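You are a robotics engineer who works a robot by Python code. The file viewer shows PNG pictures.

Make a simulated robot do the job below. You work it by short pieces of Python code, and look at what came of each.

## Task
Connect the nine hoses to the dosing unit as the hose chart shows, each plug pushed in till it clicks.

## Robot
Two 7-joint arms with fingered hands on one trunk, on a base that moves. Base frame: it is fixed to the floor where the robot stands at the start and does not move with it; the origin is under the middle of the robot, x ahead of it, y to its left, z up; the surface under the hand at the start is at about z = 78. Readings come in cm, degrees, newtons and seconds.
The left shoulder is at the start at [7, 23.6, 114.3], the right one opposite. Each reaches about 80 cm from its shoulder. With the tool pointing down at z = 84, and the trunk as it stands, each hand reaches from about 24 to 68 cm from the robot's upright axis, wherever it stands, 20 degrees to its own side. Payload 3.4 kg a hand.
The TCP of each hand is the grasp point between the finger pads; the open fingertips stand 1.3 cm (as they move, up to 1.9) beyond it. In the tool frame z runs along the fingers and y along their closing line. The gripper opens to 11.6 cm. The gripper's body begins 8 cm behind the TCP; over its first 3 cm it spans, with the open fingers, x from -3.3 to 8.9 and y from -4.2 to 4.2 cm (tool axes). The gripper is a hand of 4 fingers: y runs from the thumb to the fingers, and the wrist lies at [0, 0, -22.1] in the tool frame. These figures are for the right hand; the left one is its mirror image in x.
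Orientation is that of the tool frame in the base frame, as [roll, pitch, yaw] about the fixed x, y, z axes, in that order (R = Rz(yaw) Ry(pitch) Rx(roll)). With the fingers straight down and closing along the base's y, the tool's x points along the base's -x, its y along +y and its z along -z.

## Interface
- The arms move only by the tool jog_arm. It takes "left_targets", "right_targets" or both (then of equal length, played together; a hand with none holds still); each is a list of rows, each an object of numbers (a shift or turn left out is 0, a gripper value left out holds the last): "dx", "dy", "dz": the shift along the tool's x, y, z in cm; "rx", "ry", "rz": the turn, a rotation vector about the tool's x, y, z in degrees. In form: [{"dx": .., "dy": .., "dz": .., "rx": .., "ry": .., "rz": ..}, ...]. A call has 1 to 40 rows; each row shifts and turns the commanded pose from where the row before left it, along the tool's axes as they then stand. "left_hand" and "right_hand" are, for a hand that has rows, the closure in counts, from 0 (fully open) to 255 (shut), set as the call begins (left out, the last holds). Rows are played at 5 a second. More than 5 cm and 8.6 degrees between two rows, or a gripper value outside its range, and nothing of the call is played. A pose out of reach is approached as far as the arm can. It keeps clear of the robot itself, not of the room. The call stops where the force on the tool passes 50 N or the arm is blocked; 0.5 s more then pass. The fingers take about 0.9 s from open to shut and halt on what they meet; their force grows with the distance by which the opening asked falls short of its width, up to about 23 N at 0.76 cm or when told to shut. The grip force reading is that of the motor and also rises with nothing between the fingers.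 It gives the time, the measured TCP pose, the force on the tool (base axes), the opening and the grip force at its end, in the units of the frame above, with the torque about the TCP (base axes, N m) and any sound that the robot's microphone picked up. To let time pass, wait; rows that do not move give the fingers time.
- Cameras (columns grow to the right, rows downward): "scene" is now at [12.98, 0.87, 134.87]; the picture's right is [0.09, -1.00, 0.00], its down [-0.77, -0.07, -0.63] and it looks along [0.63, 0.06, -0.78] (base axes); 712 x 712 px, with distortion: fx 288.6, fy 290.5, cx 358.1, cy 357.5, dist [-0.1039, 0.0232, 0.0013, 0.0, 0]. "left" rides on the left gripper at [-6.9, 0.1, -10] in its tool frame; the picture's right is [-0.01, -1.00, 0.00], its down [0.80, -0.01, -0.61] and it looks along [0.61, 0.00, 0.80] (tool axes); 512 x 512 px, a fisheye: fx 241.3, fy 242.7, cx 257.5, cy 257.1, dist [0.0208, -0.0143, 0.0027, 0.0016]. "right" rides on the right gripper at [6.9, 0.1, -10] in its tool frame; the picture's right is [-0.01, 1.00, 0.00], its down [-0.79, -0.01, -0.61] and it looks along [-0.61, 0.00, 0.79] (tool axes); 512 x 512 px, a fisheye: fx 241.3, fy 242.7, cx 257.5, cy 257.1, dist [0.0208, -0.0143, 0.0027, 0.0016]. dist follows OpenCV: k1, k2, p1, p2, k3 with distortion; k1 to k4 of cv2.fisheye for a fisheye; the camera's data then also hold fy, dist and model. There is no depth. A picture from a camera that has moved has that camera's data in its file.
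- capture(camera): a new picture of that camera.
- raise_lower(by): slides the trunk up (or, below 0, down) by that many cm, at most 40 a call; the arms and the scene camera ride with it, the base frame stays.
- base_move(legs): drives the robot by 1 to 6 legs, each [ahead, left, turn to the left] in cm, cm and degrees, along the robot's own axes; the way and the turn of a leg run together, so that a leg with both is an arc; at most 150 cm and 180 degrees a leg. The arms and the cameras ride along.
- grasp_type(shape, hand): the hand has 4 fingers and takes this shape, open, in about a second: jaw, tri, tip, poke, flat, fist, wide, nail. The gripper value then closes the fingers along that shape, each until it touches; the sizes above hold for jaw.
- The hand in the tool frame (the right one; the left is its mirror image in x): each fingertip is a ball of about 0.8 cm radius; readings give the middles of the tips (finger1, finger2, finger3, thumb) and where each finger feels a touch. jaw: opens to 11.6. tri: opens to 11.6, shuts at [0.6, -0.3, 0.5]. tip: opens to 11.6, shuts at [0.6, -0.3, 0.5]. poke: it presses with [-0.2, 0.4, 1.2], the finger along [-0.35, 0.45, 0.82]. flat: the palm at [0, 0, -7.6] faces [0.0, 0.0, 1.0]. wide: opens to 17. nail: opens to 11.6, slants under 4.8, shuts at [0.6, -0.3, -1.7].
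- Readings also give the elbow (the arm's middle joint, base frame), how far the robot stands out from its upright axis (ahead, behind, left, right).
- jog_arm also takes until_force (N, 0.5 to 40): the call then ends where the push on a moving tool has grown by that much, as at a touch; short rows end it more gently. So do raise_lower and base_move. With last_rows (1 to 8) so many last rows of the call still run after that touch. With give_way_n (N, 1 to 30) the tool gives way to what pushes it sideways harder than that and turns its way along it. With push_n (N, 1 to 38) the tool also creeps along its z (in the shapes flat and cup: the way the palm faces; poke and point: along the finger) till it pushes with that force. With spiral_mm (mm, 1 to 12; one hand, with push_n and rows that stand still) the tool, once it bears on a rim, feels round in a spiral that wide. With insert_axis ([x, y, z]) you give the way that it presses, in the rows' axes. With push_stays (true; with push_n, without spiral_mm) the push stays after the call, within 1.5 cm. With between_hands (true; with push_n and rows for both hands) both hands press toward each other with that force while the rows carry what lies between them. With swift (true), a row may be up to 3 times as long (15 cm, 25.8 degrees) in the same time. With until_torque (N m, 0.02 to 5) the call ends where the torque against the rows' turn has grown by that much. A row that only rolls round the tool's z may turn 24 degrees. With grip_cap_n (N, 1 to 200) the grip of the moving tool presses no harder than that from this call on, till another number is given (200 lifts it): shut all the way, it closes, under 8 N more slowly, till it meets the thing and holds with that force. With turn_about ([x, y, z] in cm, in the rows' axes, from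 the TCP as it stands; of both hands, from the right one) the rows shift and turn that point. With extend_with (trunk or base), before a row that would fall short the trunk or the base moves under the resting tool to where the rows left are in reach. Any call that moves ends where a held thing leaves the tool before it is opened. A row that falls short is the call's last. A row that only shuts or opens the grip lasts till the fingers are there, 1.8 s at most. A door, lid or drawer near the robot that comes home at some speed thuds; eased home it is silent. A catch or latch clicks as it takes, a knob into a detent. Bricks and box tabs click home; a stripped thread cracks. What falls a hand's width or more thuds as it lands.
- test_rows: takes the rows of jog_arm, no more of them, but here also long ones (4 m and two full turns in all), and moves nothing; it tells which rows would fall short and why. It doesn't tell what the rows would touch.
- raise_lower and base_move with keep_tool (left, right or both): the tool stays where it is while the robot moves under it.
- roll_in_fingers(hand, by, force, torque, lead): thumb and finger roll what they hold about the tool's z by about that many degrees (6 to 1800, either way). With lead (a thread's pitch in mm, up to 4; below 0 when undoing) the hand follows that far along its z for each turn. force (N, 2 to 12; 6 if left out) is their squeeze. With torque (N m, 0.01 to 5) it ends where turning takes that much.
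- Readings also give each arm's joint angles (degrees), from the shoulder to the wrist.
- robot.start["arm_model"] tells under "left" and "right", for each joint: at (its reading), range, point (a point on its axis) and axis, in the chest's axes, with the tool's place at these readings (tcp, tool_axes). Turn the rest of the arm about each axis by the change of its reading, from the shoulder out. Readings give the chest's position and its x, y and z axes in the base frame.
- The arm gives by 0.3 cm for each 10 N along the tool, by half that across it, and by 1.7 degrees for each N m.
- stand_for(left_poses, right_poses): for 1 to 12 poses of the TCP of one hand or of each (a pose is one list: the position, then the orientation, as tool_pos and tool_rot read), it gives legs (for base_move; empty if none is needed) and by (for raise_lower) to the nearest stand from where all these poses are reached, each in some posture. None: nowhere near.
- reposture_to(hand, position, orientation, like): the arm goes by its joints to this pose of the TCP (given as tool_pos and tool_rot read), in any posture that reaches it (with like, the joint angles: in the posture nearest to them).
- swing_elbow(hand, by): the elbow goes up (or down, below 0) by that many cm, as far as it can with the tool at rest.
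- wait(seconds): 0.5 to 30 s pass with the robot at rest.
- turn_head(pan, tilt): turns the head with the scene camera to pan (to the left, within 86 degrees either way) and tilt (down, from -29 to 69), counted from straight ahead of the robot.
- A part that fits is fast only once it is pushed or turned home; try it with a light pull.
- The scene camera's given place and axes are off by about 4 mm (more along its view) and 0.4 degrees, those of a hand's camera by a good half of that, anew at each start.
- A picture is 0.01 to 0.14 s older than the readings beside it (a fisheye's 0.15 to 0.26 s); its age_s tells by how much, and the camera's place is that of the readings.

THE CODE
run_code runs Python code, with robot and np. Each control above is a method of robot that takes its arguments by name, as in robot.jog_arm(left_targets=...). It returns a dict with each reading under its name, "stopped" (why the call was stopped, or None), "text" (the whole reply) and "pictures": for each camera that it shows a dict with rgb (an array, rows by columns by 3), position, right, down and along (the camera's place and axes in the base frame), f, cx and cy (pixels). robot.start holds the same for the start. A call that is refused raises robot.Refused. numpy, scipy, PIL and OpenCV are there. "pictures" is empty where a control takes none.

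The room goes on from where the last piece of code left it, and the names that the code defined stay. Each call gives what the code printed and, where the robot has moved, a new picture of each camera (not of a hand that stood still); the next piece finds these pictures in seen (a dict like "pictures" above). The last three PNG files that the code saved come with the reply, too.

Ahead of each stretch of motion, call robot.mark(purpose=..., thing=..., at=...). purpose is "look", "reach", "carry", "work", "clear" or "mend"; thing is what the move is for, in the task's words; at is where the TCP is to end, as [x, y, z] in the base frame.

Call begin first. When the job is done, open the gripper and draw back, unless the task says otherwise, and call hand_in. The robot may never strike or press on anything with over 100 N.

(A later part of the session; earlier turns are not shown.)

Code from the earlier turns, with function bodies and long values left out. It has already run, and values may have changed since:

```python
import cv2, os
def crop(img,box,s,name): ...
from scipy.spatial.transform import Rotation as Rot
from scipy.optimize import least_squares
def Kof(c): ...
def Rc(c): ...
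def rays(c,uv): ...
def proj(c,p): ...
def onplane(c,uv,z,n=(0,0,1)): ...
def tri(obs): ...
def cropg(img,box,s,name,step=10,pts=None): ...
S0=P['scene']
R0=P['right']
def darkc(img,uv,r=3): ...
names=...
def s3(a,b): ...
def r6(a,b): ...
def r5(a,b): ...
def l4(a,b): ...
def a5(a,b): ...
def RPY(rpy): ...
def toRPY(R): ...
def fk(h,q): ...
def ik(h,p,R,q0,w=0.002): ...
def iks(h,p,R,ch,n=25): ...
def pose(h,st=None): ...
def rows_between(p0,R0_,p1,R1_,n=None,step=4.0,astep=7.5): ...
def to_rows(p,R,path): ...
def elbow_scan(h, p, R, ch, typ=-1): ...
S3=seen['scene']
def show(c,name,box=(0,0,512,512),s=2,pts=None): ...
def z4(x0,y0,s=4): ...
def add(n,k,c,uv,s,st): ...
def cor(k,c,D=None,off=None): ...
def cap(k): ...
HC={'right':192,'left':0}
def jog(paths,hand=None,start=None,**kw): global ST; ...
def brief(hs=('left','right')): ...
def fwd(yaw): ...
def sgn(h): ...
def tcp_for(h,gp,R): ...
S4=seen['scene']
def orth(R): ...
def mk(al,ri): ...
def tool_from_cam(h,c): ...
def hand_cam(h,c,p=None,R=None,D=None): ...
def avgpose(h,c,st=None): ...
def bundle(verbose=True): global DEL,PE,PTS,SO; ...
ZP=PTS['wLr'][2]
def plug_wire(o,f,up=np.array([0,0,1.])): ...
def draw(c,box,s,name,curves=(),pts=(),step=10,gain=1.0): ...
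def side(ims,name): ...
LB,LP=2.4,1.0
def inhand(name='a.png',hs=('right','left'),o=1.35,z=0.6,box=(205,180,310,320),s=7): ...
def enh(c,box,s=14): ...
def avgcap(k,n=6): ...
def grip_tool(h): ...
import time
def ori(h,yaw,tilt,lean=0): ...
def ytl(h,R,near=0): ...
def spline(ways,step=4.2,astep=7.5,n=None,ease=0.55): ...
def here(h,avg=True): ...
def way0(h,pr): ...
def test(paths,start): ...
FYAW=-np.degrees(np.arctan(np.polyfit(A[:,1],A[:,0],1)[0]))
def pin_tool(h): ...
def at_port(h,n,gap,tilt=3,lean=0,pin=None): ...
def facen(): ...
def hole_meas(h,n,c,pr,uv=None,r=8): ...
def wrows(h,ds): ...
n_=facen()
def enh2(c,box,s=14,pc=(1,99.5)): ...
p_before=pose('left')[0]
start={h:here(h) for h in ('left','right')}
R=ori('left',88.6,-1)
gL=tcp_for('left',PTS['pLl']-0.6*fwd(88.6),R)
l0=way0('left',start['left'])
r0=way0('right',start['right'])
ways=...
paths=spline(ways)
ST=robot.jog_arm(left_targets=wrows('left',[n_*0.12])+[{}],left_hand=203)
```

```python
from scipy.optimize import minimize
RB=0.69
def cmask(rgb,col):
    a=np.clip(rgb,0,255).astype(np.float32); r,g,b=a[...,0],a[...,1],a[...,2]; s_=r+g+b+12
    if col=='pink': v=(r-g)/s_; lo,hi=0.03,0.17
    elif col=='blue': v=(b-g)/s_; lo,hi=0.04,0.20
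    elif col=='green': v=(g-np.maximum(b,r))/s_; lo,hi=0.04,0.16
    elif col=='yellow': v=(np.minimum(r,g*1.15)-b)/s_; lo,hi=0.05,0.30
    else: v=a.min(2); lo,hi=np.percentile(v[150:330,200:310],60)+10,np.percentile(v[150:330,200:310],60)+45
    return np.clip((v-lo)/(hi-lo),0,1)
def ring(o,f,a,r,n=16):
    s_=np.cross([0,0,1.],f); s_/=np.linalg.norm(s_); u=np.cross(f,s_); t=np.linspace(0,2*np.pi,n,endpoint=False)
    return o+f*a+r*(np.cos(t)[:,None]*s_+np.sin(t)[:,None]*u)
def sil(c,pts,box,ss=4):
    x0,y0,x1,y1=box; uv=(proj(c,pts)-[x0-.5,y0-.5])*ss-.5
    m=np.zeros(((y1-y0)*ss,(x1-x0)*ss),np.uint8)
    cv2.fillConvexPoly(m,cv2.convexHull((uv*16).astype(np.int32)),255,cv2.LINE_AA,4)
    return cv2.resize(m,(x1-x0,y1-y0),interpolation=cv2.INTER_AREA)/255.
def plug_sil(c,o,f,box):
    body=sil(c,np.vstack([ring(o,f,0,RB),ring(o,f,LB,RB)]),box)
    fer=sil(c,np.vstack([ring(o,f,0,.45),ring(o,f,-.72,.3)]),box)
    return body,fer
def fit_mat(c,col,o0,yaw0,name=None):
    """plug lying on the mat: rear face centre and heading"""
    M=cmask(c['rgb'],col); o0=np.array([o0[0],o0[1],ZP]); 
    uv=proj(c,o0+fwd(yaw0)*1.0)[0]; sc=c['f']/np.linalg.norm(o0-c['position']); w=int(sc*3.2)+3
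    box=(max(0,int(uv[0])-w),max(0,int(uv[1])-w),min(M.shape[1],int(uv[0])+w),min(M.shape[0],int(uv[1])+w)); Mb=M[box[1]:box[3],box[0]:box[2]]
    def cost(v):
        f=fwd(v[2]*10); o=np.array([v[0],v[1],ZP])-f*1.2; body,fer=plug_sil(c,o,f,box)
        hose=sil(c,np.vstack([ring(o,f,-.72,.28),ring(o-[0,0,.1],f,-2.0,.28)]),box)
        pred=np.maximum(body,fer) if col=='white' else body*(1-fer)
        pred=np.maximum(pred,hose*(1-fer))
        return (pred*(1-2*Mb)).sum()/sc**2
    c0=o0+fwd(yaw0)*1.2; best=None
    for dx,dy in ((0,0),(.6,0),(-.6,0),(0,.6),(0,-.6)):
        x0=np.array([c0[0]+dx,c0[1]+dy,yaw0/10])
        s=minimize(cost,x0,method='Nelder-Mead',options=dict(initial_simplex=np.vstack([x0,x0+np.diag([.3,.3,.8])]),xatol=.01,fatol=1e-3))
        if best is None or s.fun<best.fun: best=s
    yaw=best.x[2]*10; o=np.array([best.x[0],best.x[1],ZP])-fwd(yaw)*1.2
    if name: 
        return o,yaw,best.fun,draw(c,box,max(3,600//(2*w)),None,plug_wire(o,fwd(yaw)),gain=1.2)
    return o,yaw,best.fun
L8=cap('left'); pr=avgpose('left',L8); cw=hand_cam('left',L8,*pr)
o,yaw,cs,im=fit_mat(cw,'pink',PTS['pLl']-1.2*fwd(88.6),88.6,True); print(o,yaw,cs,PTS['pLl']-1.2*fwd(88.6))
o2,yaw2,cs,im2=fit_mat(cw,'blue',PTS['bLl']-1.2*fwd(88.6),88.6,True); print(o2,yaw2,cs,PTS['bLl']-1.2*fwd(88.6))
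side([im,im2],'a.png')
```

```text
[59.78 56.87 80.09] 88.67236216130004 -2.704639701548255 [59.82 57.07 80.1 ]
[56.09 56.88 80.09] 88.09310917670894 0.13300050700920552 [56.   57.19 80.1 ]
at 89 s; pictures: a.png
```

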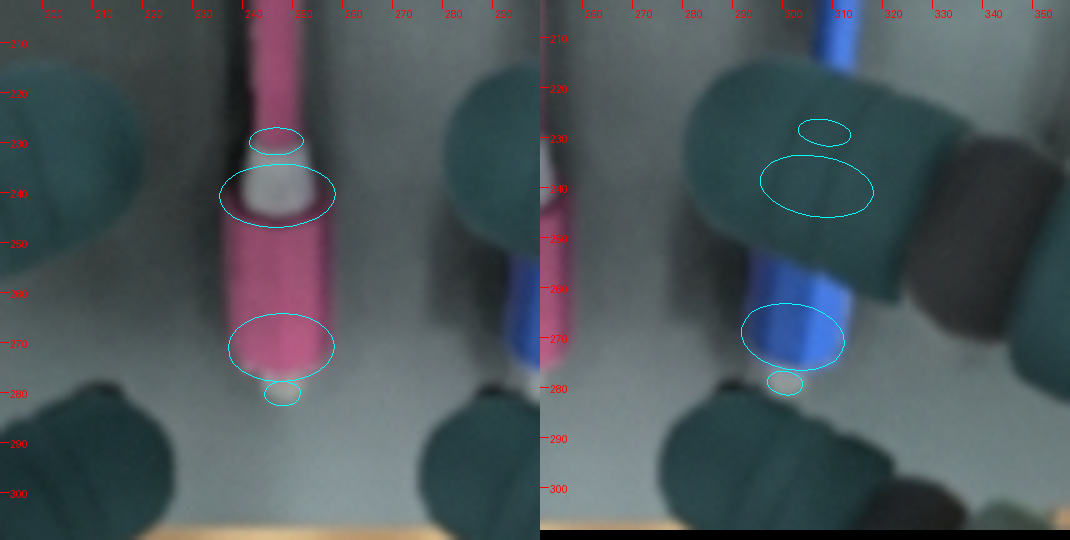

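```python
ZT=80.08   # height of the fingertip centres when the nails stand on the mat
def grasp_pose(h,o,yaw,bias=(0,0,0),back=0.55):
    R=ori(h,yaw,-1.0); gp=np.array([o[0],o[1],ZT])+back*fwd(yaw)+np.array(bias,float)
    return tcp_for(h,gp,R),R
def descend_path(pr,g):
    p,R=pr; hgt=p[2]-g[0][2]
    top=rows_between(p,R,g[0]+[0,0,min(2.0,hgt*0.6)],g[1],step=2.0,astep=7)
    return top+[(g[0]+[0,0,dz],g[1]) for dz in (1.1,0.6,0.3,0.1,-0.05,-0.2,-0.35,-0.5)]
def close(h):
    global ST
    ST=robot.jog_arm(**{h+'_targets':[{},{},{}],h+'_hand':255},grip_cap_n=5,push_n=3); HC[h]=255
g=grasp_pose('left',o,yaw,(0.3,0,0))
robot.mark(purpose="reach",thing="pink hose, left plug",at=g[0].round(1).tolist())
pl=descend_path(pr,g)
prr=here('right')
pr_=[(prr[0]+[0,0,-0.15],prr[1])]*4+[(prr[0]+[0,0,z],prr[1]) for z in (0.3,0.8,1.3,1.8,2.3)]
jog({'left':pl,'right':pr_},start={'left':pr,'right':prr},hand={'right':203},until_force=2.5)
brief()
if ST['left_tool_pos'][2]<78.75:
    close('left'); brief(('left',))
inhand(hs=('left',),o=1.35,z=-1.58,box=(205,260,310,360),s=8)
```

```text
t 91.8 stopped: stopped in row 10 (left hand): the force on the tool changed by as much as was asked; the commanded pose now lies on the row's line, as far along as the tool got | base [18.77, 16.01, 0.1]
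  left [60.13, 55.51, 78.46] [179.9, 0.9, 88.5] F [0.9, 0.6, 2.2]  M [0.04, 0.09, -0.03] w 2.36 g 0.0 
    tips [[-1.84, 2.03, -1.76], [1.96, 2.02, -1.72], [1.86, -1.97, -1.73], [-2.0, -1.95, -1.67]] q [44.0, 77.7, -62.7, 103.9, 77.4, -74.5, 24.0]
  right [62.51, -21.19, 80.26] [-179.7, -0.1, 88.8] F [0.6, 0.3, -0.5]  M [-0.01, 0.0, 0.0] w 2.41 g 0.0 
    tips [[1.93, 2.01, -1.69], [-1.93, 1.97, -1.79], [-1.91, -2.03, -1.72], [1.84, -2.0, -1.65]] q [70.1, 74.0, -87.7, 102.3, 81.0, -74.9, 30.5]
  >> left_touch: [-, -, [1.85, -3.77, -2.14], -]
  >> stopped in row 10 (left hand): the force on the tool changed by as much as was asked; the commanded pose now lies on the row's line, as far along as the tool got
t 94.0 stopped: None | base [18.77, 16.01, 0.1]
  left [60.1, 55.5, 78.41] [179.8, 0.9, 88.5] F [0.3, 1.1, 3.0] [0.01, 0.5, 2.61] M [0.01, 0.02, 0.01] w 0.0 g 5.0 
    tips [[-1.93, 0.81, -1.51], [1.93, 1.24, -1.79], [1.94, -1.21, -1.84], [-1.95, -0.63, -1.61]] q [43.8, 77.8, -62.7, 104.0, 77.3, -74.2, 24.0]
  >> left_touch: [-, [1.84, 0.55, -1.55], [1.88, -0.75, -1.59], -]
at 94 s; pictures: scene, right, left, a.png
```

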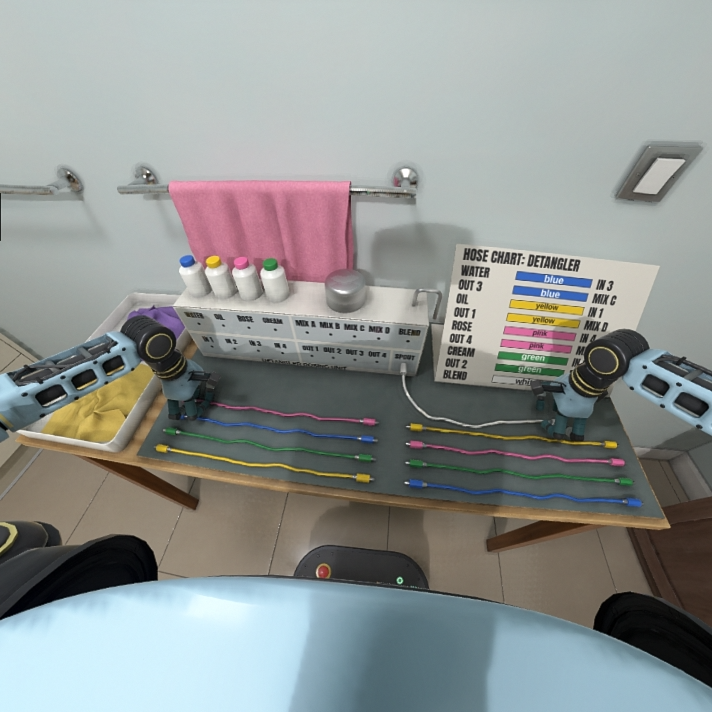

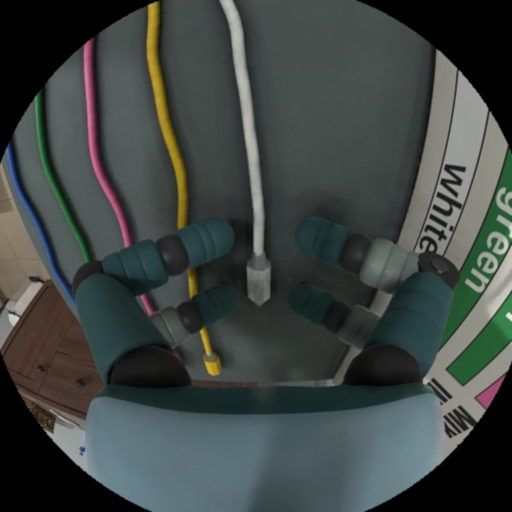

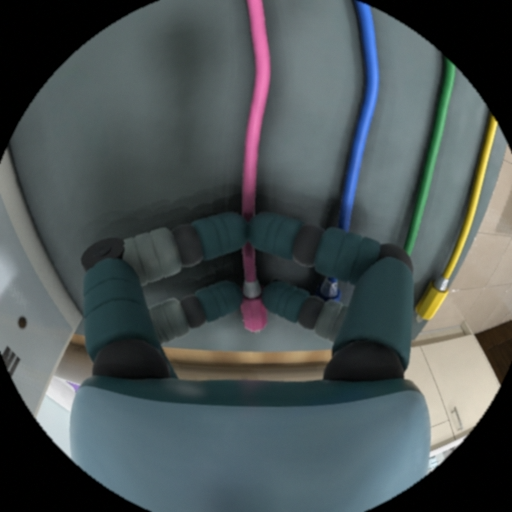

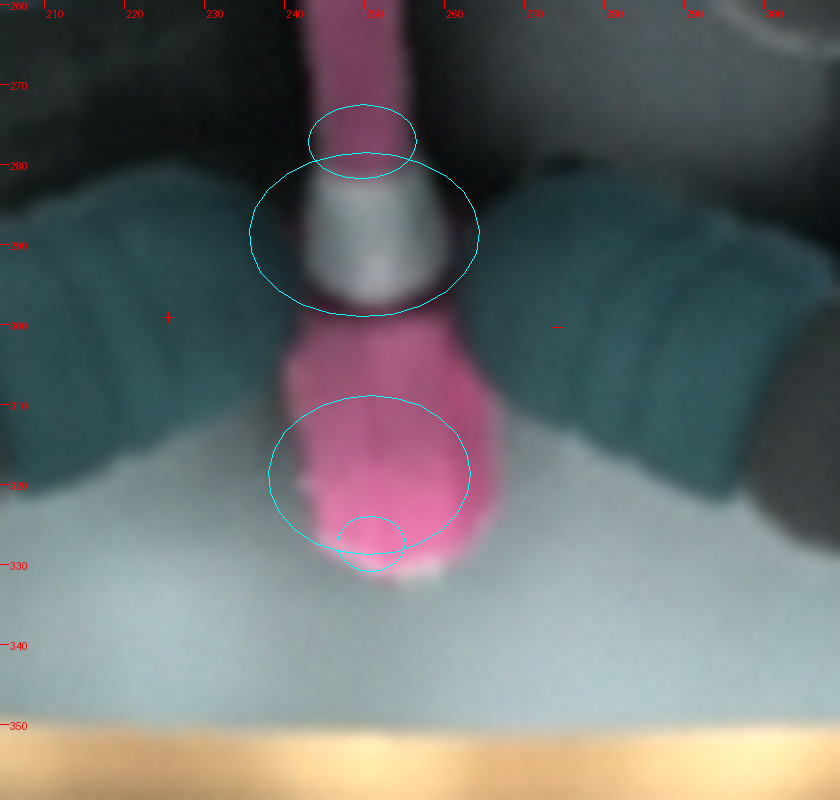

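```python
def axis_tool(h,yw,pt): # yaw toward tool +y, pitch up (toward -z)
    yw,pt=np.radians([yw,pt]); return np.array([sgn(h)*np.cos(yw)*np.cos(pt),np.sin(yw)*np.cos(pt),-np.sin(pt)])
def fit_hand(h,c,col,show=True,z0=-1.58):
    ct=hand_cam(h,c); M=cmask(c['rgb'],col); u0=251 if h=='left' else 262; box=(u0-28,262,u0+28,345); x0,y0,x1,y1=box
    Mb=M[y0:y1,x0:x1]; tips=np.array(ST[h+'_fingertips']); ft=tips[[1,2]]; ymid=float(np.clip(ft[:,1].mean(),-.08,.08))
    W=np.ones_like(Mb); yy,xx=np.mgrid[y0:y1,x0:x1]
    for t in ft:
        for k in (0,.5,1,1.5):
            q=np.array([1.9*sgn(h),np.sign(t[1])*(min(abs(t[1]),1.22)+k*.75),-1.76-k*.65]); u,v=proj(ct,q)[0]; r=ct['f']*.8/np.linalg.norm(q-ct['position'])+.5
            W[(xx-u)**2+(yy-v)**2<r*r]=0
    def geo(v):
        f=axis_tool(h,v[3]*10,v[4]*10); pinch=np.array([1.9*sgn(h),v[1],v[2]]); return pinch-f*v[0],f
    def cost(v):
        o,f=geo(v); body,fer=plug_sil(ct,o,f,box); rear=sil(ct,ring(o,f,0,RB),box)
        hose=sil(ct,np.vstack([ring(o,f,-.72,.28),ring(o,f,-1.6,.28)]),box)
        pred=np.maximum(body,fer) if col=='white' else body*(1-fer)
        pred=np.maximum(pred,hose*(1-fer)); wt=W*(1-rear*(1-fer))
        return (wt*pred*(1-2*Mb)).sum()/8+((v[1]-ymid)/.06)**2/2+((v[2]-z0)/.06)**2/2+(v[4]/.25)**2/2
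    best=None
    for yw in (-.5,0,.5):
        v0=np.array([.55,ymid,z0,yw,0])
        s=minimize(cost,v0,method='Nelder-Mead',options=dict(initial_simplex=np.vstack([v0,v0+np.diag([.15,.05,.05,.3,.2])]),xatol=.005,fatol=1e-2))
        if best is None or s.fun<best.fun: best=s
    v=best.x; o,f=geo(v); res=dict(o=o,f=f,pin=o+f*(LB+LP),back=v[0],y=v[1],z=v[2],yaw=v[3]*10,pitch=v[4]*10)
    print('in hand: back %.2f y %.2f z %.2f yaw %.1f pitch %.1f pin'%(v[0],v[1],v[2],v[3]*10,v[4]*10),res['pin'])
    if show: res['im']=draw(ct,(u0-45,255,u0+45,365),7,None,plug_wire(o,f),gain=1.3)
    return res
t0=time.time(); IH=fit_hand('left',cap('left'),'pink'); IH['im'].save('a.png'); print(time.time()-t0)
```

```text
in hand: back 0.47 y -0.09 z -1.55 yaw -4.1 pitch 2.1 pin [ 4.82 -0.29 -1.66]
2.2212653160095215
at 94 s; pictures: a.png
```

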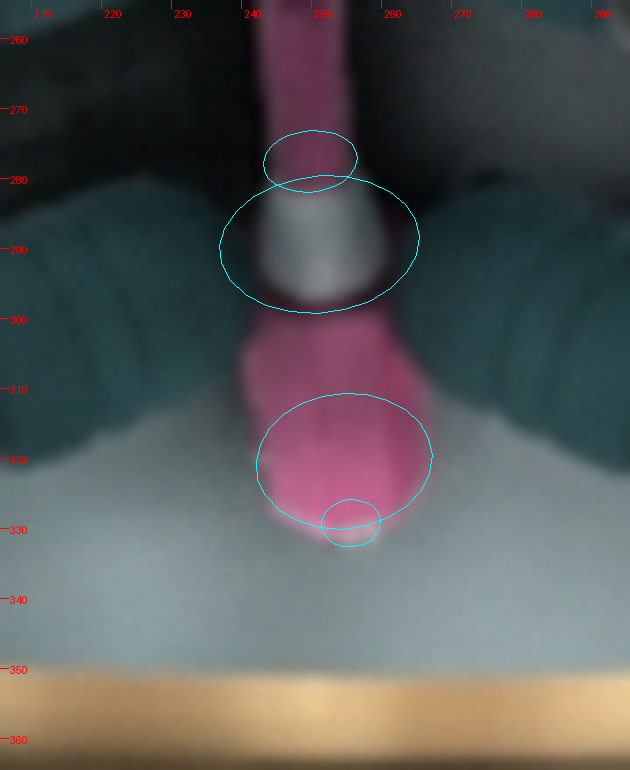

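```python
def port_pose(h,n,ih,gap,tilt,lean=0,P_=None):
    yaw=FYAW+sgn(h)*float(np.clip(ih['yaw'],-7,7)); R=ori(h,yaw,tilt,lean)
    return list((PTS[n] if P_ is None else P_)-gap*facen()-R@ih['pin'])+[yaw,tilt,lean]
start={h:here(h) for h in ('left','right')}
l0=way0('left',start['left']); r0=way0('right',start['right'])
end=port_pose('left','IN 4',IH,2.0,2.5); print(np.array(end))
ways={'left':[l0,[l0[0],l0[1]-.2,l0[2]+2.0]+l0[3:],[62,50,83.5,62,0,0],[63.3,41,83,10,2,0],end],
      'right':[r0,[r0[0],r0[1],r0[2]+1.5]+r0[3:],[60,-18,86,-90,0,0],[56,-12,90,-90,0,0],[55,-10,90.5,-90,0,0]]}
paths=spline(ways); print(len(paths['left']))
test(paths,start)
robot.mark(purpose="carry",thing="pink hose plug to IN 4",at=list(np.round(end[:3],1)))
jog(paths,start=start)
brief()
def look_port(h,n,col,z0=-1.55):
    c=cap(h); pr=avgpose(h,c); ih=fit_hand(h,c,col,z0=z0)
    Ph,uvm,uv0=hole_meas(h,n,c,pr)
    pinw=pr[0]+pr[1]@ih['pin']; d=Ph-pinw; gap=d@facen(); lat=d-gap*facen(); fw=pr[1]@ih['f']
    print('hole',Ph,'vs map',Ph-PTS[n],'gap %.2f'%gap,'lat',lat,'plug heading %.1f pitch %.1f'%(np.degrees(np.arctan2(fw[1],fw[0]))-FYAW,np.degrees(np.arcsin(fw[2]))))
    u0=251 if h=='left' else 262
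    draw(hand_cam(h,c),(u0-45,255,u0+45,365),7,'a.png',plug_wire(ih['o'],ih['f']),[pr[1].T@(Ph-pr[0])],gain=1.3)
    return dict(pr=pr,ih=ih,Ph=Ph,gap=gap,lat=lat,n=n,h=h,col=col,fw=fw)
LK=look_port('left','IN 4','pink')
```

```text
[65.75 38.51 81.83 -5.42  2.5   0.  ]
21
every row is in reach
left fingertips at the last pose, as now bent (base frame): [[63.8, 37.9, 83.3], [67.5, 37.1, 83.7], [67.8, 39.6, 83.7], [63.9, 39.3, 83.3]]
right fingertips at the last pose, as now bent (base frame): [[57.0, -8.1, 92.3], [57.0, -11.9, 92.4], [53.0, -11.9, 92.3], [53.0, -8.1, 92.3]]
t 98.6 stopped: None | base [18.77, 16.01, 0.1]
  left [65.8, 38.34, 81.93] [179.9, -2.4, -5.0] F [0.8, 0.6, -0.4]  M [0.03, 0.0, 0.02] w 0.0 g 5.1 
    tips [[-1.93, 0.81, -1.51], [1.93, 1.24, -1.79], [1.94, -1.21, -1.84], [-1.95, -0.63, -1.61]] q [57.4, 51.6, -68.2, 103.8, 68.2, -88.3, -46.8]
  right [55.11, -10.23, 90.63] [179.9, 0.2, 89.9] F [0.7, 0.5, 0.6]  M [0.05, 0.0, 0.03] w 2.41 g 0.1 
    tips [[1.93, 2.01, -1.69], [-1.93, 1.97, -1.79], [-1.91, -2.03, -1.72], [1.84, -2.0, -1.65]] q [76.8, 75.7, -79.2, 131.4, 86.0, -90.6, 55.4]
  >> left_touch: [-, [1.87, 0.52, -1.61], [1.85, -0.69, -1.58], -]
in hand: back 0.51 y -0.02 z -1.50 yaw -6.7 pitch -0.0 pin [ 4.77 -0.36 -1.49]
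hole [72.5  38.19 83.77] vs map [-0.   -0.12  0.07] gap 2.01 lat [-0.   -0.07  0.18] plug heading 3.1 pitch 2.3
at 99 s; pictures: scene, right, left, a.png
```

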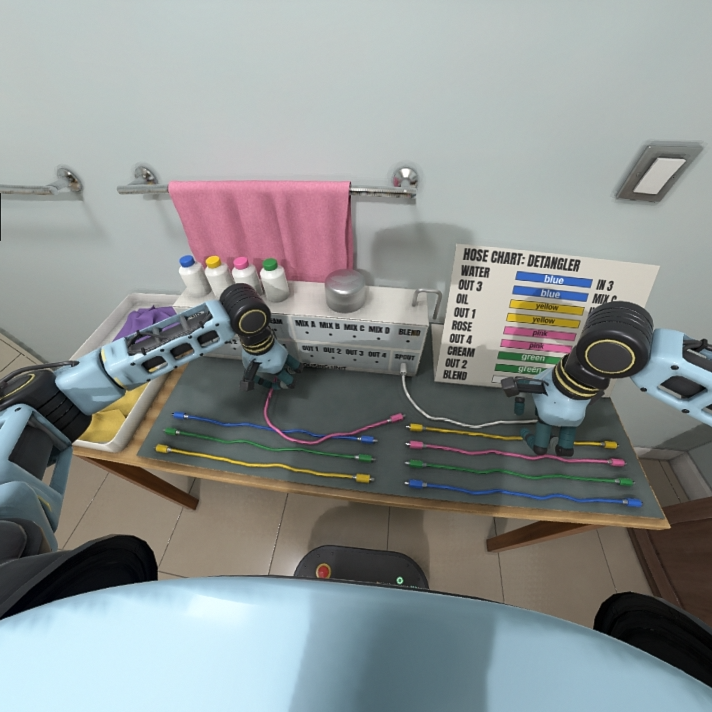

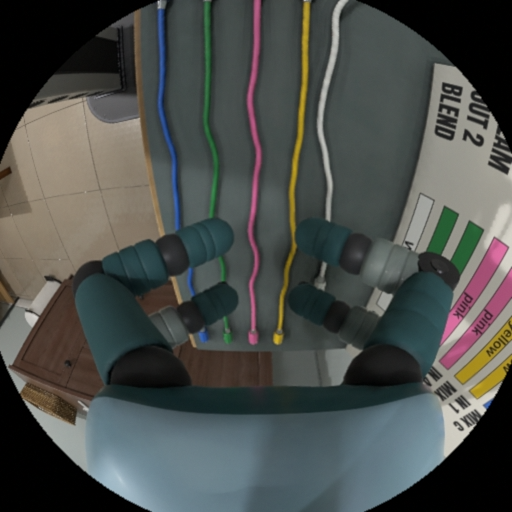

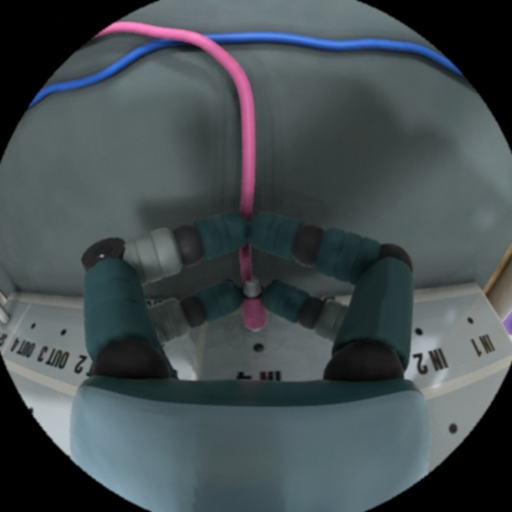

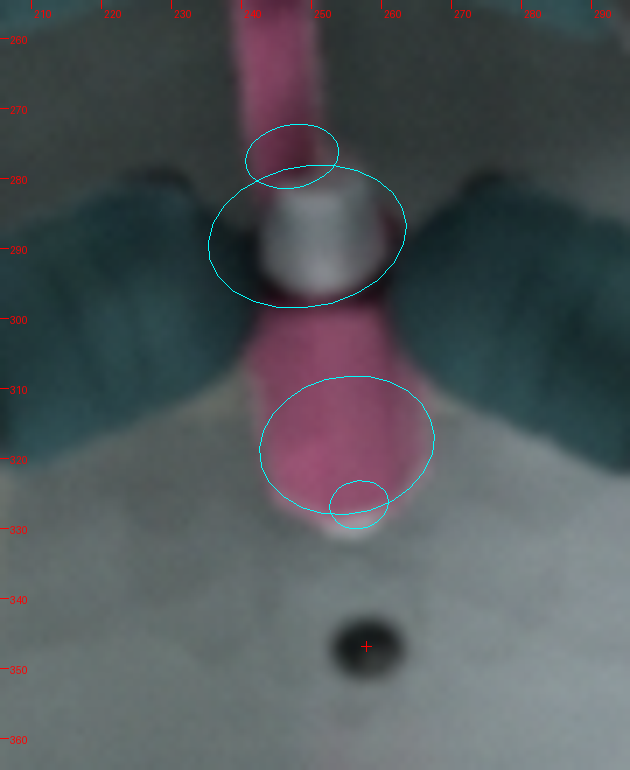

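```python
YM={'left':-0.05,'right':0.02}
def fit_hand(h,c,col,show=True,z0=-1.58):
    ct=hand_cam(h,c); M=cmask(c['rgb'],col); u0=251 if h=='left' else 262; box=(u0-28,272,u0+28,345); x0,y0,x1,y1=box
    Mb=M[y0:y1,x0:x1]; 
    core=Mb[305-y0:322-y0,22:34]; Mb=np.clip(Mb/max(0.3,np.median(core)),0,1)
    tips=np.array(ST[h+'_fingertips']); ft=tips[[1,2]]; ymid=YM[h]
    W=np.ones_like(Mb); yy,xx=np.mgrid[y0:y1,x0:x1]
    for t in ft:
        for k in (0,.5,1,1.5):
            q=np.array([1.9*sgn(h),ymid+np.sign(t[1])*(1.22+k*.75),-1.76-k*.65]); u,v=proj(ct,q)[0]; r=ct['f']*.8/np.linalg.norm(q-ct['position'])+1
            W[(xx-u)**2+(yy-v)**2<r*r]=0
    def geo(v):
        f=axis_tool(h,v[3]*10,v[4]*10); pinch=np.array([1.9*sgn(h),v[1],v[2]]); return pinch-f*v[0],f
    def cost(v):
        o,f=geo(v); body=sil(ct,np.vstack([ring(o,f,0,RB),ring(o,f,LB,RB)]),box); rear=sil(ct,ring(o,f,0,RB),box)
        pred=body*(1-rear); Wt=W*(yy>288)
        return (Wt*pred*(1-2*Mb)).sum()/8+((v[1]-ymid)/.04)**2/2+((v[2]-z0)/.05)**2/2+((v[4]-.1)/.2)**2/2
    best=None
    for yw in (-.4,0,.4):
        v0=np.array([.55,ymid,z0,yw,0.1])
        s=minimize(cost,v0,method='Nelder-Mead',options=dict(initial_simplex=np.vstack([v0,v0+np.diag([.15,.05,.05,.3,.2])]),xatol=.005,fatol=1e-2))
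        if best is None or s.fun<best.fun: best=s
    v=best.x; o,f=geo(v); res=dict(o=o,f=f,pin=o+f*(LB+LP),back=v[0],y=v[1],z=v[2],yaw=v[3]*10,pitch=v[4]*10)
    print('in hand: back %.2f y %.2f z %.2f yaw %.1f pitch %.1f pin'%(v[0],v[1],v[2],v[3]*10,v[4]*10),res['pin'])
    if show: res['im']=draw(ct,(u0-45,255,u0+45,365),7,None,plug_wire(o,f),gain=1.3)
    return res
LK=look_port('left','IN 4','pink')
```

```text
in hand: back 0.60 y -0.07 z -1.54 yaw -5.1 pitch 0.7 pin [ 4.69 -0.32 -1.57]
hole [72.5  38.19 83.77] vs map [-0.   -0.12  0.07] gap 2.10 lat [-0.   -0.03  0.11] plug heading 1.5 pitch 3.1
at 99 s; pictures: a.png
```

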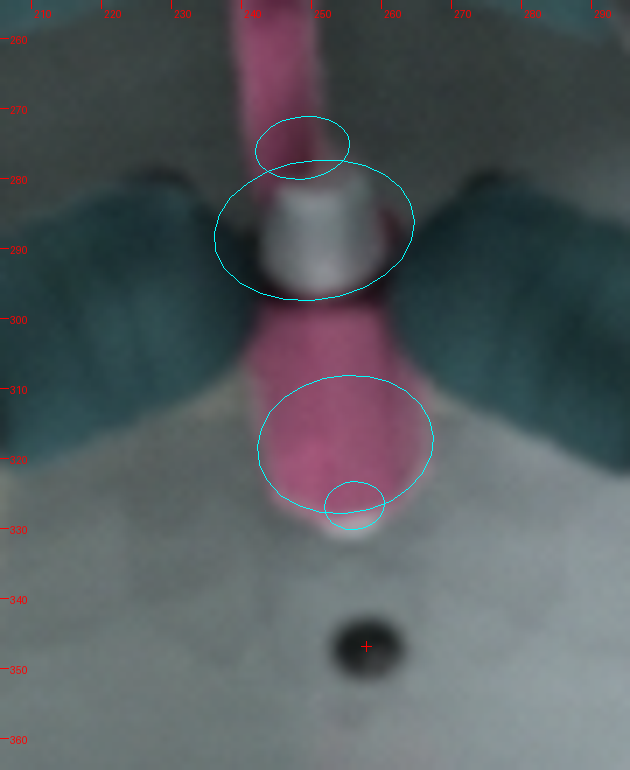

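```python
def ins1(LK,force=5,dz=0.0,dy=0.0,cap_n=8):
    global ST,P_B
    h=LK['h']; n_=facen(); lat=LK['lat']+[0,dy,dz]; gap=LK['gap']
    a=gap-0.45
    ds=[lat*0.6+n_*a*0.35,lat*0.4+n_*a*0.4,n_*a*0.25,n_*0.25,n_*0.2,n_*0.15]+[n_*0.1]*11
    robot.mark(purpose="work",thing="%s hose plug into %s"%(LK['col'],LK['n']),at=(LK['pr'][0]+lat+n_*(gap+1.0)).round(1).tolist())
    P_B=LK['pr'][0]
    ST=robot.jog_arm(**{h+'_targets':wrows(h,ds)},until_force=force,grip_cap_n=cap_n)
    brief((h,)); return depth(LK)
def depth(LK,name='a.png'):
    h=LK['h']; c=cap(h); pr=avgpose(h,c); ih=fit_hand(h,c,LK['col'],z0=LK['ih']['z']+.02)
    d0=(pr[0]-LK['pr'][0])@facen()-LK['gap']
    d1=(pr[0]+pr[1]@ih['pin']-LK['Ph'])
    print('depth by travel %.2f, by refit %.2f'%(d0,d1@facen()),'pin off axis',d1-(d1@facen())*facen())
    u0=251 if h=='left' else 262
    draw(hand_cam(h,c),(u0-45,255,u0+45,365),7,name,plug_wire(ih['o'],ih['f']),[pr[1].T@(LK['Ph']-pr[0])],gain=1.5)
    return d0
d=ins1(LK,dz=-0.04)
```

```text
t 100.5 stopped: stopped in row 7 (left hand): the force on the tool changed by as much as was asked; the commanded pose now lies on the row's line, as far along as the tool got | base [18.76, 16.01, 0.1]
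  left [67.63, 38.44, 81.81] [180.0, -2.5, -5.2] F [-2.0, 0.7, -0.1]  M [-0.01, -0.06, 0.03] w 0.0 g 7.8 
    tips [[-1.93, 0.81, -1.51], [1.93, 1.24, -1.79], [1.94, -1.26, -1.83], [-1.95, -0.63, -1.61]] q [58.5, 48.7, -68.0, 98.7, 67.9, -88.5, -49.1]
  >> left_touch: [-, [1.79, 0.58, -1.62], [1.87, -0.67, -1.57], -]
  >> stopped in row 7 (left hand): the force on the tool changed by as much as was asked; the commanded pose now lies on the row's line, as far along as the tool got
in hand: back 0.60 y -0.06 z -1.51 yaw -5.1 pitch 1.2 pin [ 4.69 -0.31 -1.57]
depth by travel -0.23, by refit -0.23 pin off axis [ 0.    0.12 -0.23]
at 101 s; pictures: scene, left, a.png
```

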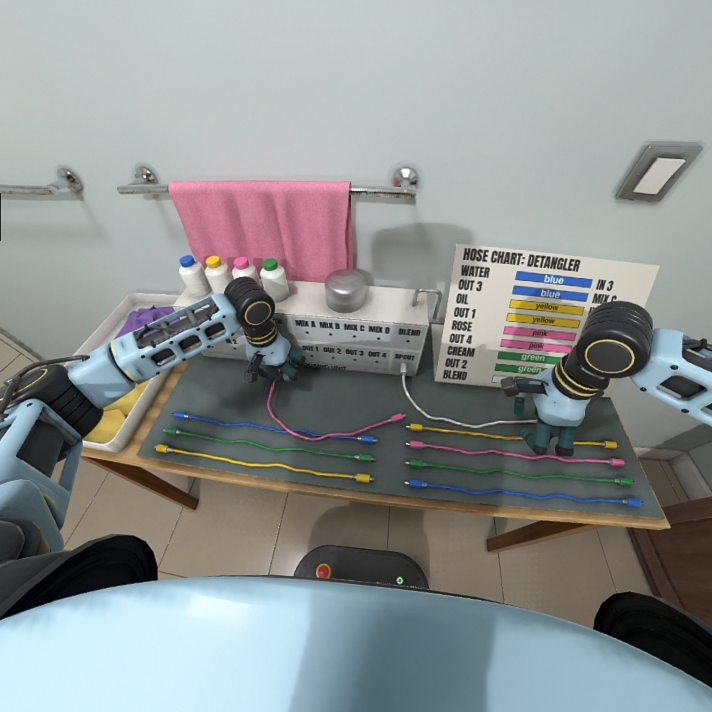

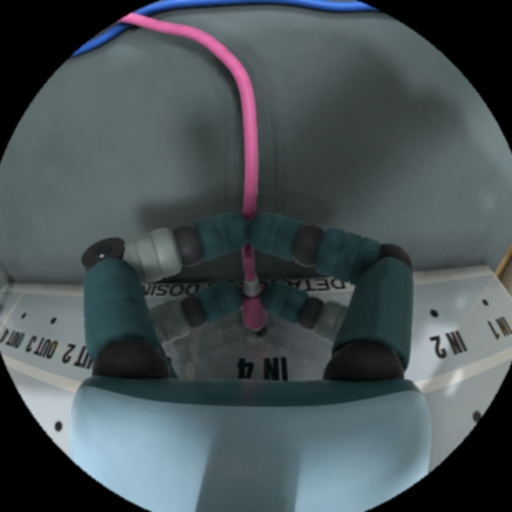

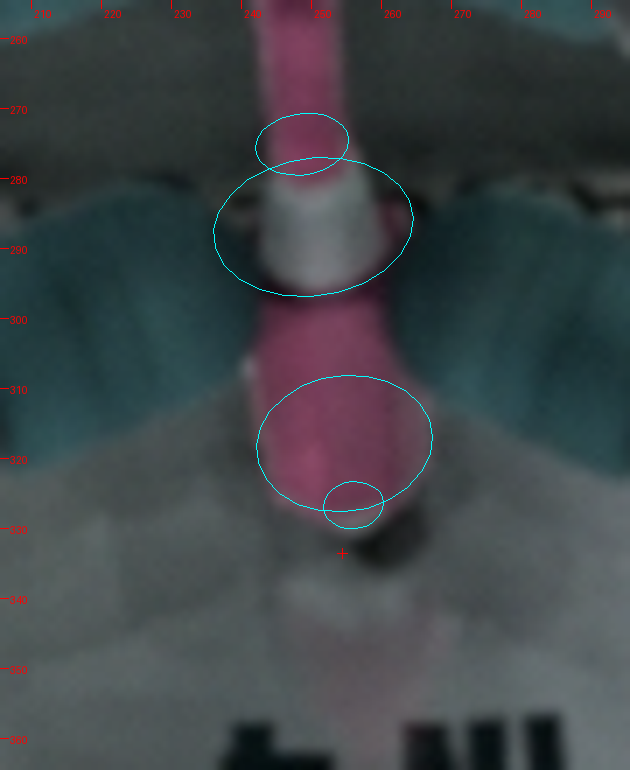

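```python
RH=0.335
def hole_fit(h,c,ih,gap,R,guess=(0,0),span=0.7):
    """hole centre relative to the pin's axis, in the face plane lying `gap` ahead of the pin; returns world lateral offset"""
    ct=hand_cam(h,c); n=R.T@facen(); e1=R.T@np.cross([0,0,1.],facen()); e2=R.T@np.array([0,0,1.])
    base=ih['pin']+n*gap; u,v=proj(ct,base)[0]; box=(int(u)-22,int(v)-20,int(u)+23,int(v)+22); x0,y0,x1,y1=box
    g=c['rgb'][y0:y1,x0:x1].astype(float).mean(2)
    occ=np.maximum(sil(ct,np.vstack([ring(ih['o'],ih['f'],0,RB+.05),ring(ih['o'],ih['f'],LB,RB+.05)]),box),sil(ct,np.vstack([ring(ih['o'],ih['f'],LB,.33),ring(ih['o'],ih['f'],LB+LP-.15,.33),ih['pin'][None]]),box))
    t=np.linspace(0,2*np.pi,20,endpoint=False); circ=np.cos(t)[:,None]*e1+np.sin(t)[:,None]*e2
    def score(v):
        cc=base+v[0]*e1+v[1]*e2; a=sil(ct,cc+RH*circ,box); b=sil(ct,cc+(RH+.22)*circ,box)-a
        a=a*(1-occ); b=b*(1-occ)
        if a.sum()<4: return 0
        ma=(a*g).sum()/a.sum(); mb=(b*g).sum()/b.sum()
        return -(mb-ma)/mb*np.sqrt(a.sum())
    G_=[(guess[0]+a,guess[1]+b) for a in np.arange(-span,span+.01,.14) for b in np.arange(-span,span+.01,.14)]
    v0=np.array(min(G_,key=score)); s=minimize(score,v0,method='Nelder-Mead',options=dict(initial_simplex=np.vstack([v0,v0+.08*np.eye(2)]),xatol=.004,fatol=1e-3))
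    cc=base+s.x[0]*e1+s.x[1]*e2
    return s.x,-s.fun,cc,cc+RH*np.vstack([circ,circ[:1]])
c=avgcap('left',4); pr=avgpose('left',c); ih=fit_hand('left',c,'pink',z0=-1.55)
off,q,cc,circ=hole_fit('left',c,ih,0.0,pr[1]); print(off,q)
draw(hand_cam('left',c),(206,255,296,365),7,'a.png',plug_wire(ih['o'],ih['f'])+[circ],gain=1.5)
print(pose('left')[0],tool_from_cam('left',c)[0],LK['pr'][0])
cw=hand_cam('left',c,*pr)
for n in ('IN 2','IN 1','OUT 2','OUT 3','MIX B','OIL'):
    try: print(n,hole_meas('left',n,c,pr,r=5)[0]-PTS[n])
    except Exception as e: print(n,e)
```

```text
in hand: back 0.63 y -0.06 z -1.54 yaw -5.2 pitch 1.0 pin [ 4.66 -0.32 -1.59]
[0.27 0.24] 3.900831504981373
[67.63 38.44 81.81] [67.67 38.38 81.73] [65.77 38.36 81.89]
IN 2 [ 0.01  0.31 -0.07]
IN 1 [ 0.01  0.29 -0.07]
OUT 2 [ 0.02  0.76 -0.66]
OUT 3 [ 0.01  0.21 -0.05]
MIX B [ 0.01  0.24 -0.03]
OIL [0.01 0.61 0.44]
at 101 s; pictures: a.png
```

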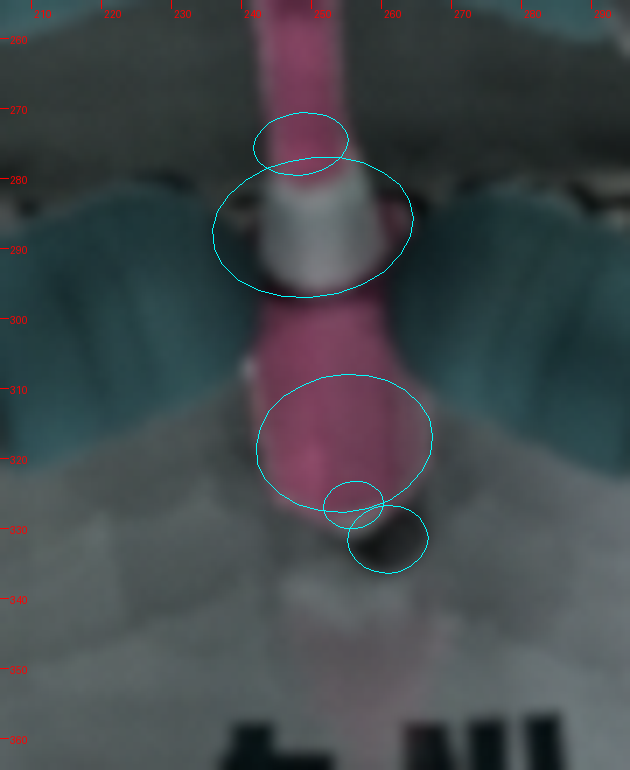

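```python
e1=np.cross([0,0,1.],facen()); e2=np.array([0,0,1.]); n_=facen()
lat=0.27*e1+0.22*e2
ST=robot.jog_arm(left_targets=wrows('left',[-n_*0.18+lat*0.3,lat*0.7,n_*0.08]+[n_*0.1]*13),until_force=7)
brief(('left',)); depth(LK)
```

```text
t 103.6 stopped: stopped in row 13 (left hand): the force on the tool changed by as much as was asked; the commanded pose now lies on the row's line, as far along as the tool got | base [18.77, 16.0, 0.1]
  left [68.11, 38.7, 82.03] [180.0, -2.6, -5.1] F [-2.5, -0.4, -1.1]  M [-0.02, -0.05, 0.0] w 0.0 g 8.0 
    tips [[-1.93, 0.81, -1.51], [1.93, 1.24, -1.79], [1.94, -1.26, -1.83], [-1.95, -0.63, -1.61]] q [58.9, 48.5, -67.7, 97.6, 68.2, -88.7, -50.1]
  >> left_touch: [-, [1.74, 0.55, -1.66], [1.87, -0.67, -1.59], -]
  >> stopped in row 13 (left hand): the force on the tool changed by as much as was asked; the commanded pose now lies on the row's line, as far along as the tool got
in hand: back 0.65 y -0.05 z -1.51 yaw -5.8 pitch 0.5 pin [ 4.64 -0.33 -1.53]
depth by travel 0.32, by refit 0.27 pin off axis [ 0.01  0.44 -0.01]
at 104 s; pictures: scene, left, a.png
```

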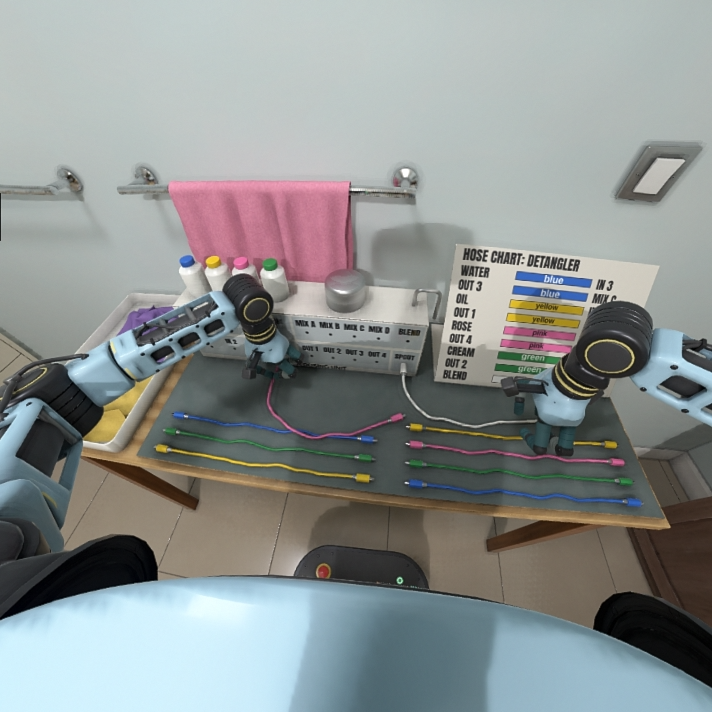

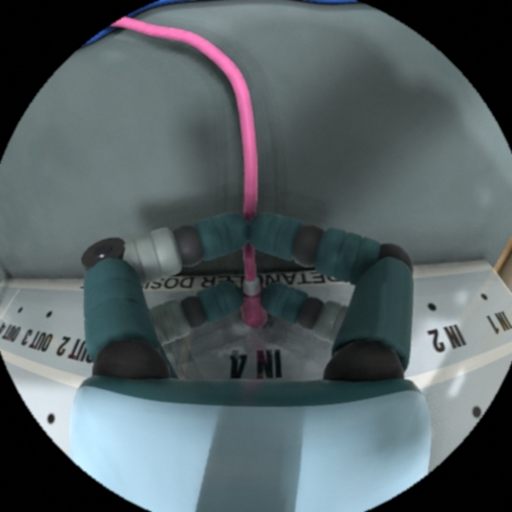

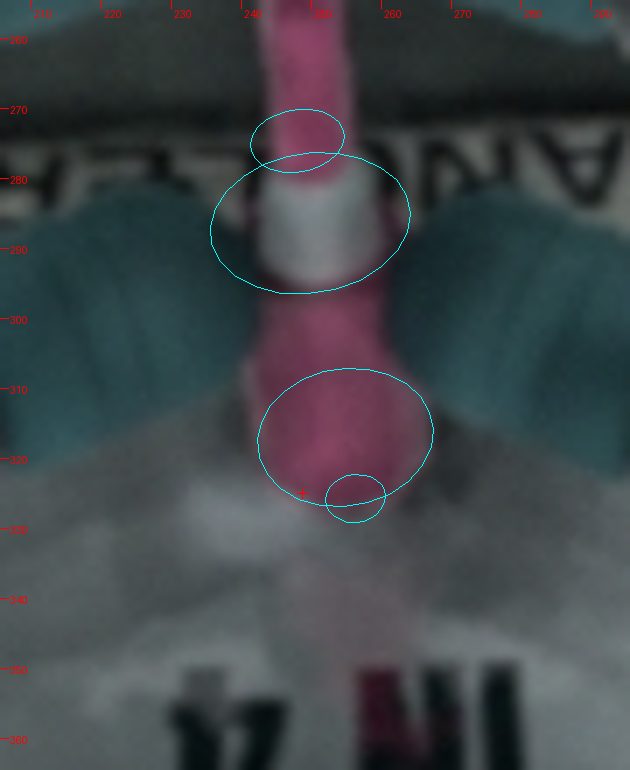

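```python
def heard(): return [l for l in ST['text'].split('\n') if l.startswith('heard')]
def Fn(h): return float(np.array(ST.get(h+'_mean force') or ST[h+'_wrist_force'])@facen())
def push_home(h,force=13,n=11):
    global ST
    ST=robot.jog_arm(**{h+'_targets':wrows(h,[facen()*0.1]*n)},until_force=force,grip_cap_n=9)
    brief((h,)); return any('snap' in l or 'click' in l for l in heard())
def pull_test(h):
    global ST
    f0=max(0,-Fn(h)); d=0.17+f0*0.045
    ST=robot.jog_arm(**{h+'_targets':wrows(h,[-facen()*d/2]*2)+[{},{}]})
    print('pull',round(d,2),'force',round(Fn(h),1),heard(),ST[h+'_tool_pos'],ST.get(h+'_mean force'))
    return Fn(h)
ok=push_home('left'); depth(LK)
if ok: pull_test('left')
```

```text
t 106.0 stopped: None | base [18.77, 16.0, 0.1]
  left [68.8, 38.61, 82.22] [180.0, -2.6, -5.1] F [-12.1, -0.4, 1.1]  M [-0.02, -0.25, -0.04] w 0.0 g 9.4 
    tips [[-1.93, 0.81, -1.51], [1.93, 1.24, -1.79], [1.86, -1.13, -1.91], [-1.95, -0.63, -1.61]] q [59.5, 47.1, -67.6, 95.1, 68.2, -88.8, -51.3]
  >> left_touch: [-, [1.84, 0.62, -1.69], [1.89, -0.56, -1.73], -]
  >> heard: snap
in hand: back 0.79 y -0.07 z -1.50 yaw -4.8 pitch -0.0 pin [ 4.5 -0.3 -1.5]
depth by travel 0.93, by refit 0.74 pin off axis [0.01 0.39 0.13]
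pull 0.71 force 0.5 [] [68.6, 38.52, 82.17] [0.52, -0.21, 1.47]
at 107 s; pictures: scene, left, a.png
```

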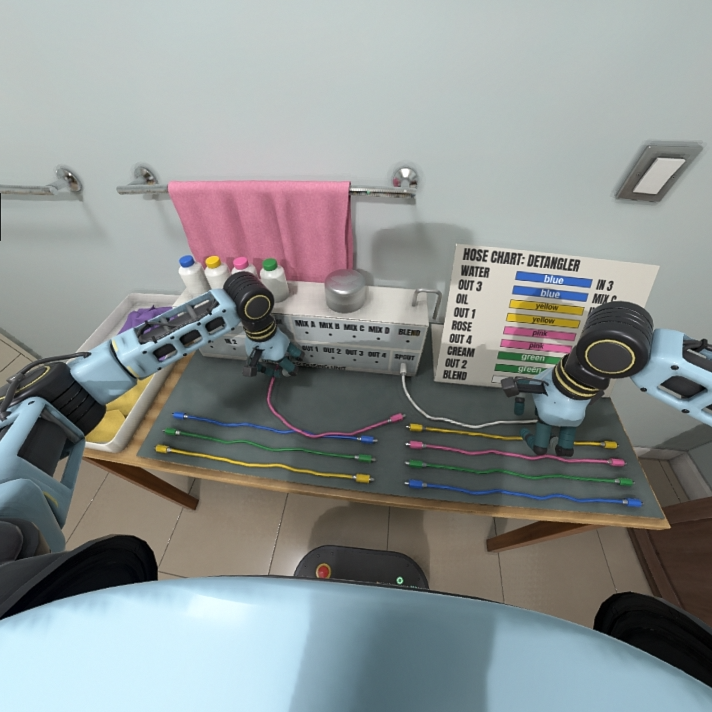

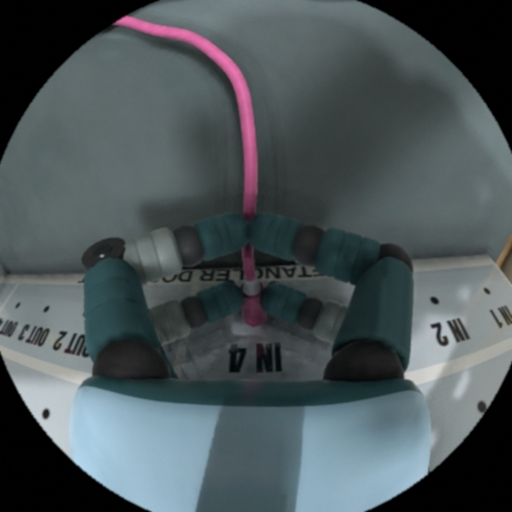

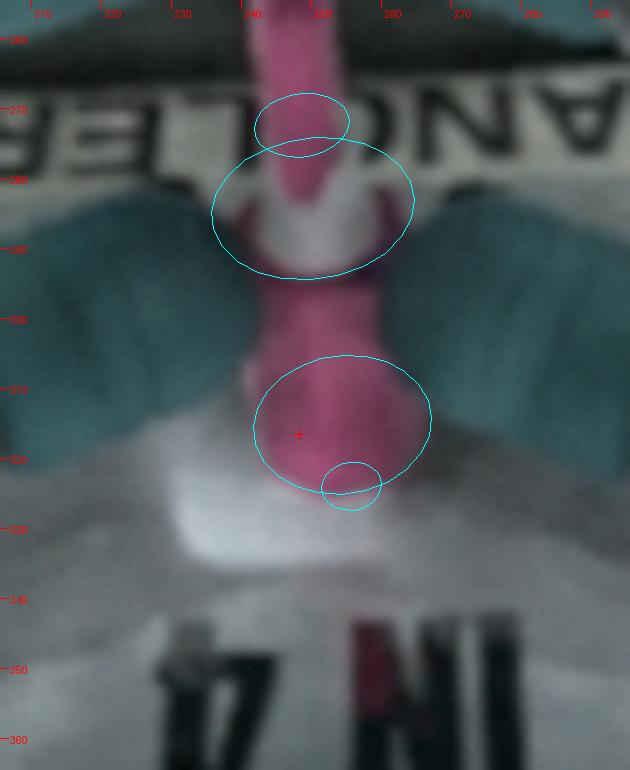

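```python
ST=robot.jog_arm(left_targets=wrows('left',[-facen()*0.2])+[{},{}]); print(Fn('left'),heard())
FILLED={'SPOUT','IN 4'}
def hole_px(c,cw,n,span=0.6):
    """centre of a free hole in the picture by a disc template; returns uv, quality"""
    P_=PTS[n]; e1=np.cross([0,0,1.],facen()); e2=np.array([0,0,1.])
    t=np.linspace(0,2*np.pi,20,endpoint=False); circ=np.cos(t)[:,None]*e1+np.sin(t)[:,None]*e2
    uv=proj(cw,P_)[0]; H,W_=c['rgb'].shape[:2]
    if np.hypot(uv[0]-256,uv[1]-256)>268 or min(uv)<14 or max(uv)>497: return None
    ui,vi=int(round(uv[0])),int(round(uv[1])); w=11; box=(ui-w,vi-w,ui+w+1,vi+w+1)
    a=sil(cw,P_+RH*circ,box); b=sil(cw,P_+(RH+.3)*circ,box)-a
    if a.sum()<4: return None
    K=(b/b.sum()-a/a.sum()).astype(np.float32); Kb=(b/b.sum()).astype(np.float32)
    g=c['rgb'].astype(np.float32).mean(2)
    S_=cv2.filter2D(g,-1,K); B_=cv2.filter2D(g,-1,Kb); V_=np.sqrt(np.maximum(cv2.filter2D(g*g,-1,Kb)-B_**2,0))
    s_=int(np.ceil(span*cw['f']/np.linalg.norm(P_-cw['position'])))
    Q=(S_-V_)/(B_+5); sub=Q[max(1,vi-s_):min(H-1,vi+s_+1),max(1,ui-s_):min(W_-1,ui+s_+1)]; j,i=np.unravel_index(sub.argmax(),sub.shape); j+=max(1,vi-s_); i+=max(1,ui-s_)
    def pk(a,b,c_): return float(np.clip(0.5*(a-c_)/(a-2*b+c_-1e-9),-.7,.7))
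    return uv+[i-ui+pk(*S_[j,i-1:i+2]),j-vi+pk(*S_[j-1:j+2,i])],float(Q[j,i]),float(B_[j,i])
def locate(h,c,pr,skip=(),verbose=True,qmin=0.25):
    cw=hand_cam(h,c,*pr); ob=[]
    for n in names:
        if n in FILLED or n in skip: continue
        r=hole_px(c,cw,n)
        if r and r[1]>qmin and r[2]>70: ob.append((n,r[0],r[1]))
    if len(ob)<2: print('landmarks',ob); return pr,ob
    X=np.array([PTS[o[0]] for o in ob]); U=np.array([o[1] for o in ob])
    def pp(v): return pr[0]+v[:3],Rot.from_rotvec(np.radians(v[3:])).as_matrix()@pr[1]
    def f(v): return np.r_[((proj(hand_cam(h,c,*pp(v)),X)-U)/0.4).ravel(),v[:3]/.25,v[3:]/.2]
    s=least_squares(f,np.zeros(6),loss='cauchy',f_scale=1.5)
    if verbose: print('landmarks',[(o[0],round(o[2],2),float(np.linalg.norm(e).round(1))) for o,e in zip(ob,s.fun[:-6].reshape(-1,2)*.4)],'shift',s.x)
    return pp(s.x),ob
c=avgcap('left',3); pr=avgpose('left',c); pr2,ob=locate('left',c,pr)
print('pin tip in tool',pr2[1].T@(PTS['IN 4']+facen()*1.0-pr2[0]),'pinch',pr2[1].T@(PTS['IN 4']-facen()*1.7-pr2[0]))
ih=fit_hand('left',c,'pink',z0=-1.5)
o_=pr2[1].T@(PTS['IN 4']-facen()*LB-pr2[0])
draw(hand_cam('left',c),(206,255,296,365),7,'a.png',plug_wire(o_,pr2[1].T@facen()),gain=1.5)
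```

```text
4.119294540122129 []
landmarks [('MIX B', 0.5, 0.2), ('IN 1', 0.34, 0.1), ('IN 2', 0.46, 0.1), ('OUT 3', 0.35, 0.2)] shift [ 0.02 -0.18 -0.05 -0.    0.02  0.02]
pin tip in tool [ 5.02 -0.26 -1.31] pinch [ 2.32 -0.09 -1.43]
in hand: back 0.60 y -0.06 z -1.49 yaw -4.8 pitch -0.2 pin [ 4.69 -0.3  -1.48]
at 108 s; pictures: scene, a.png
```

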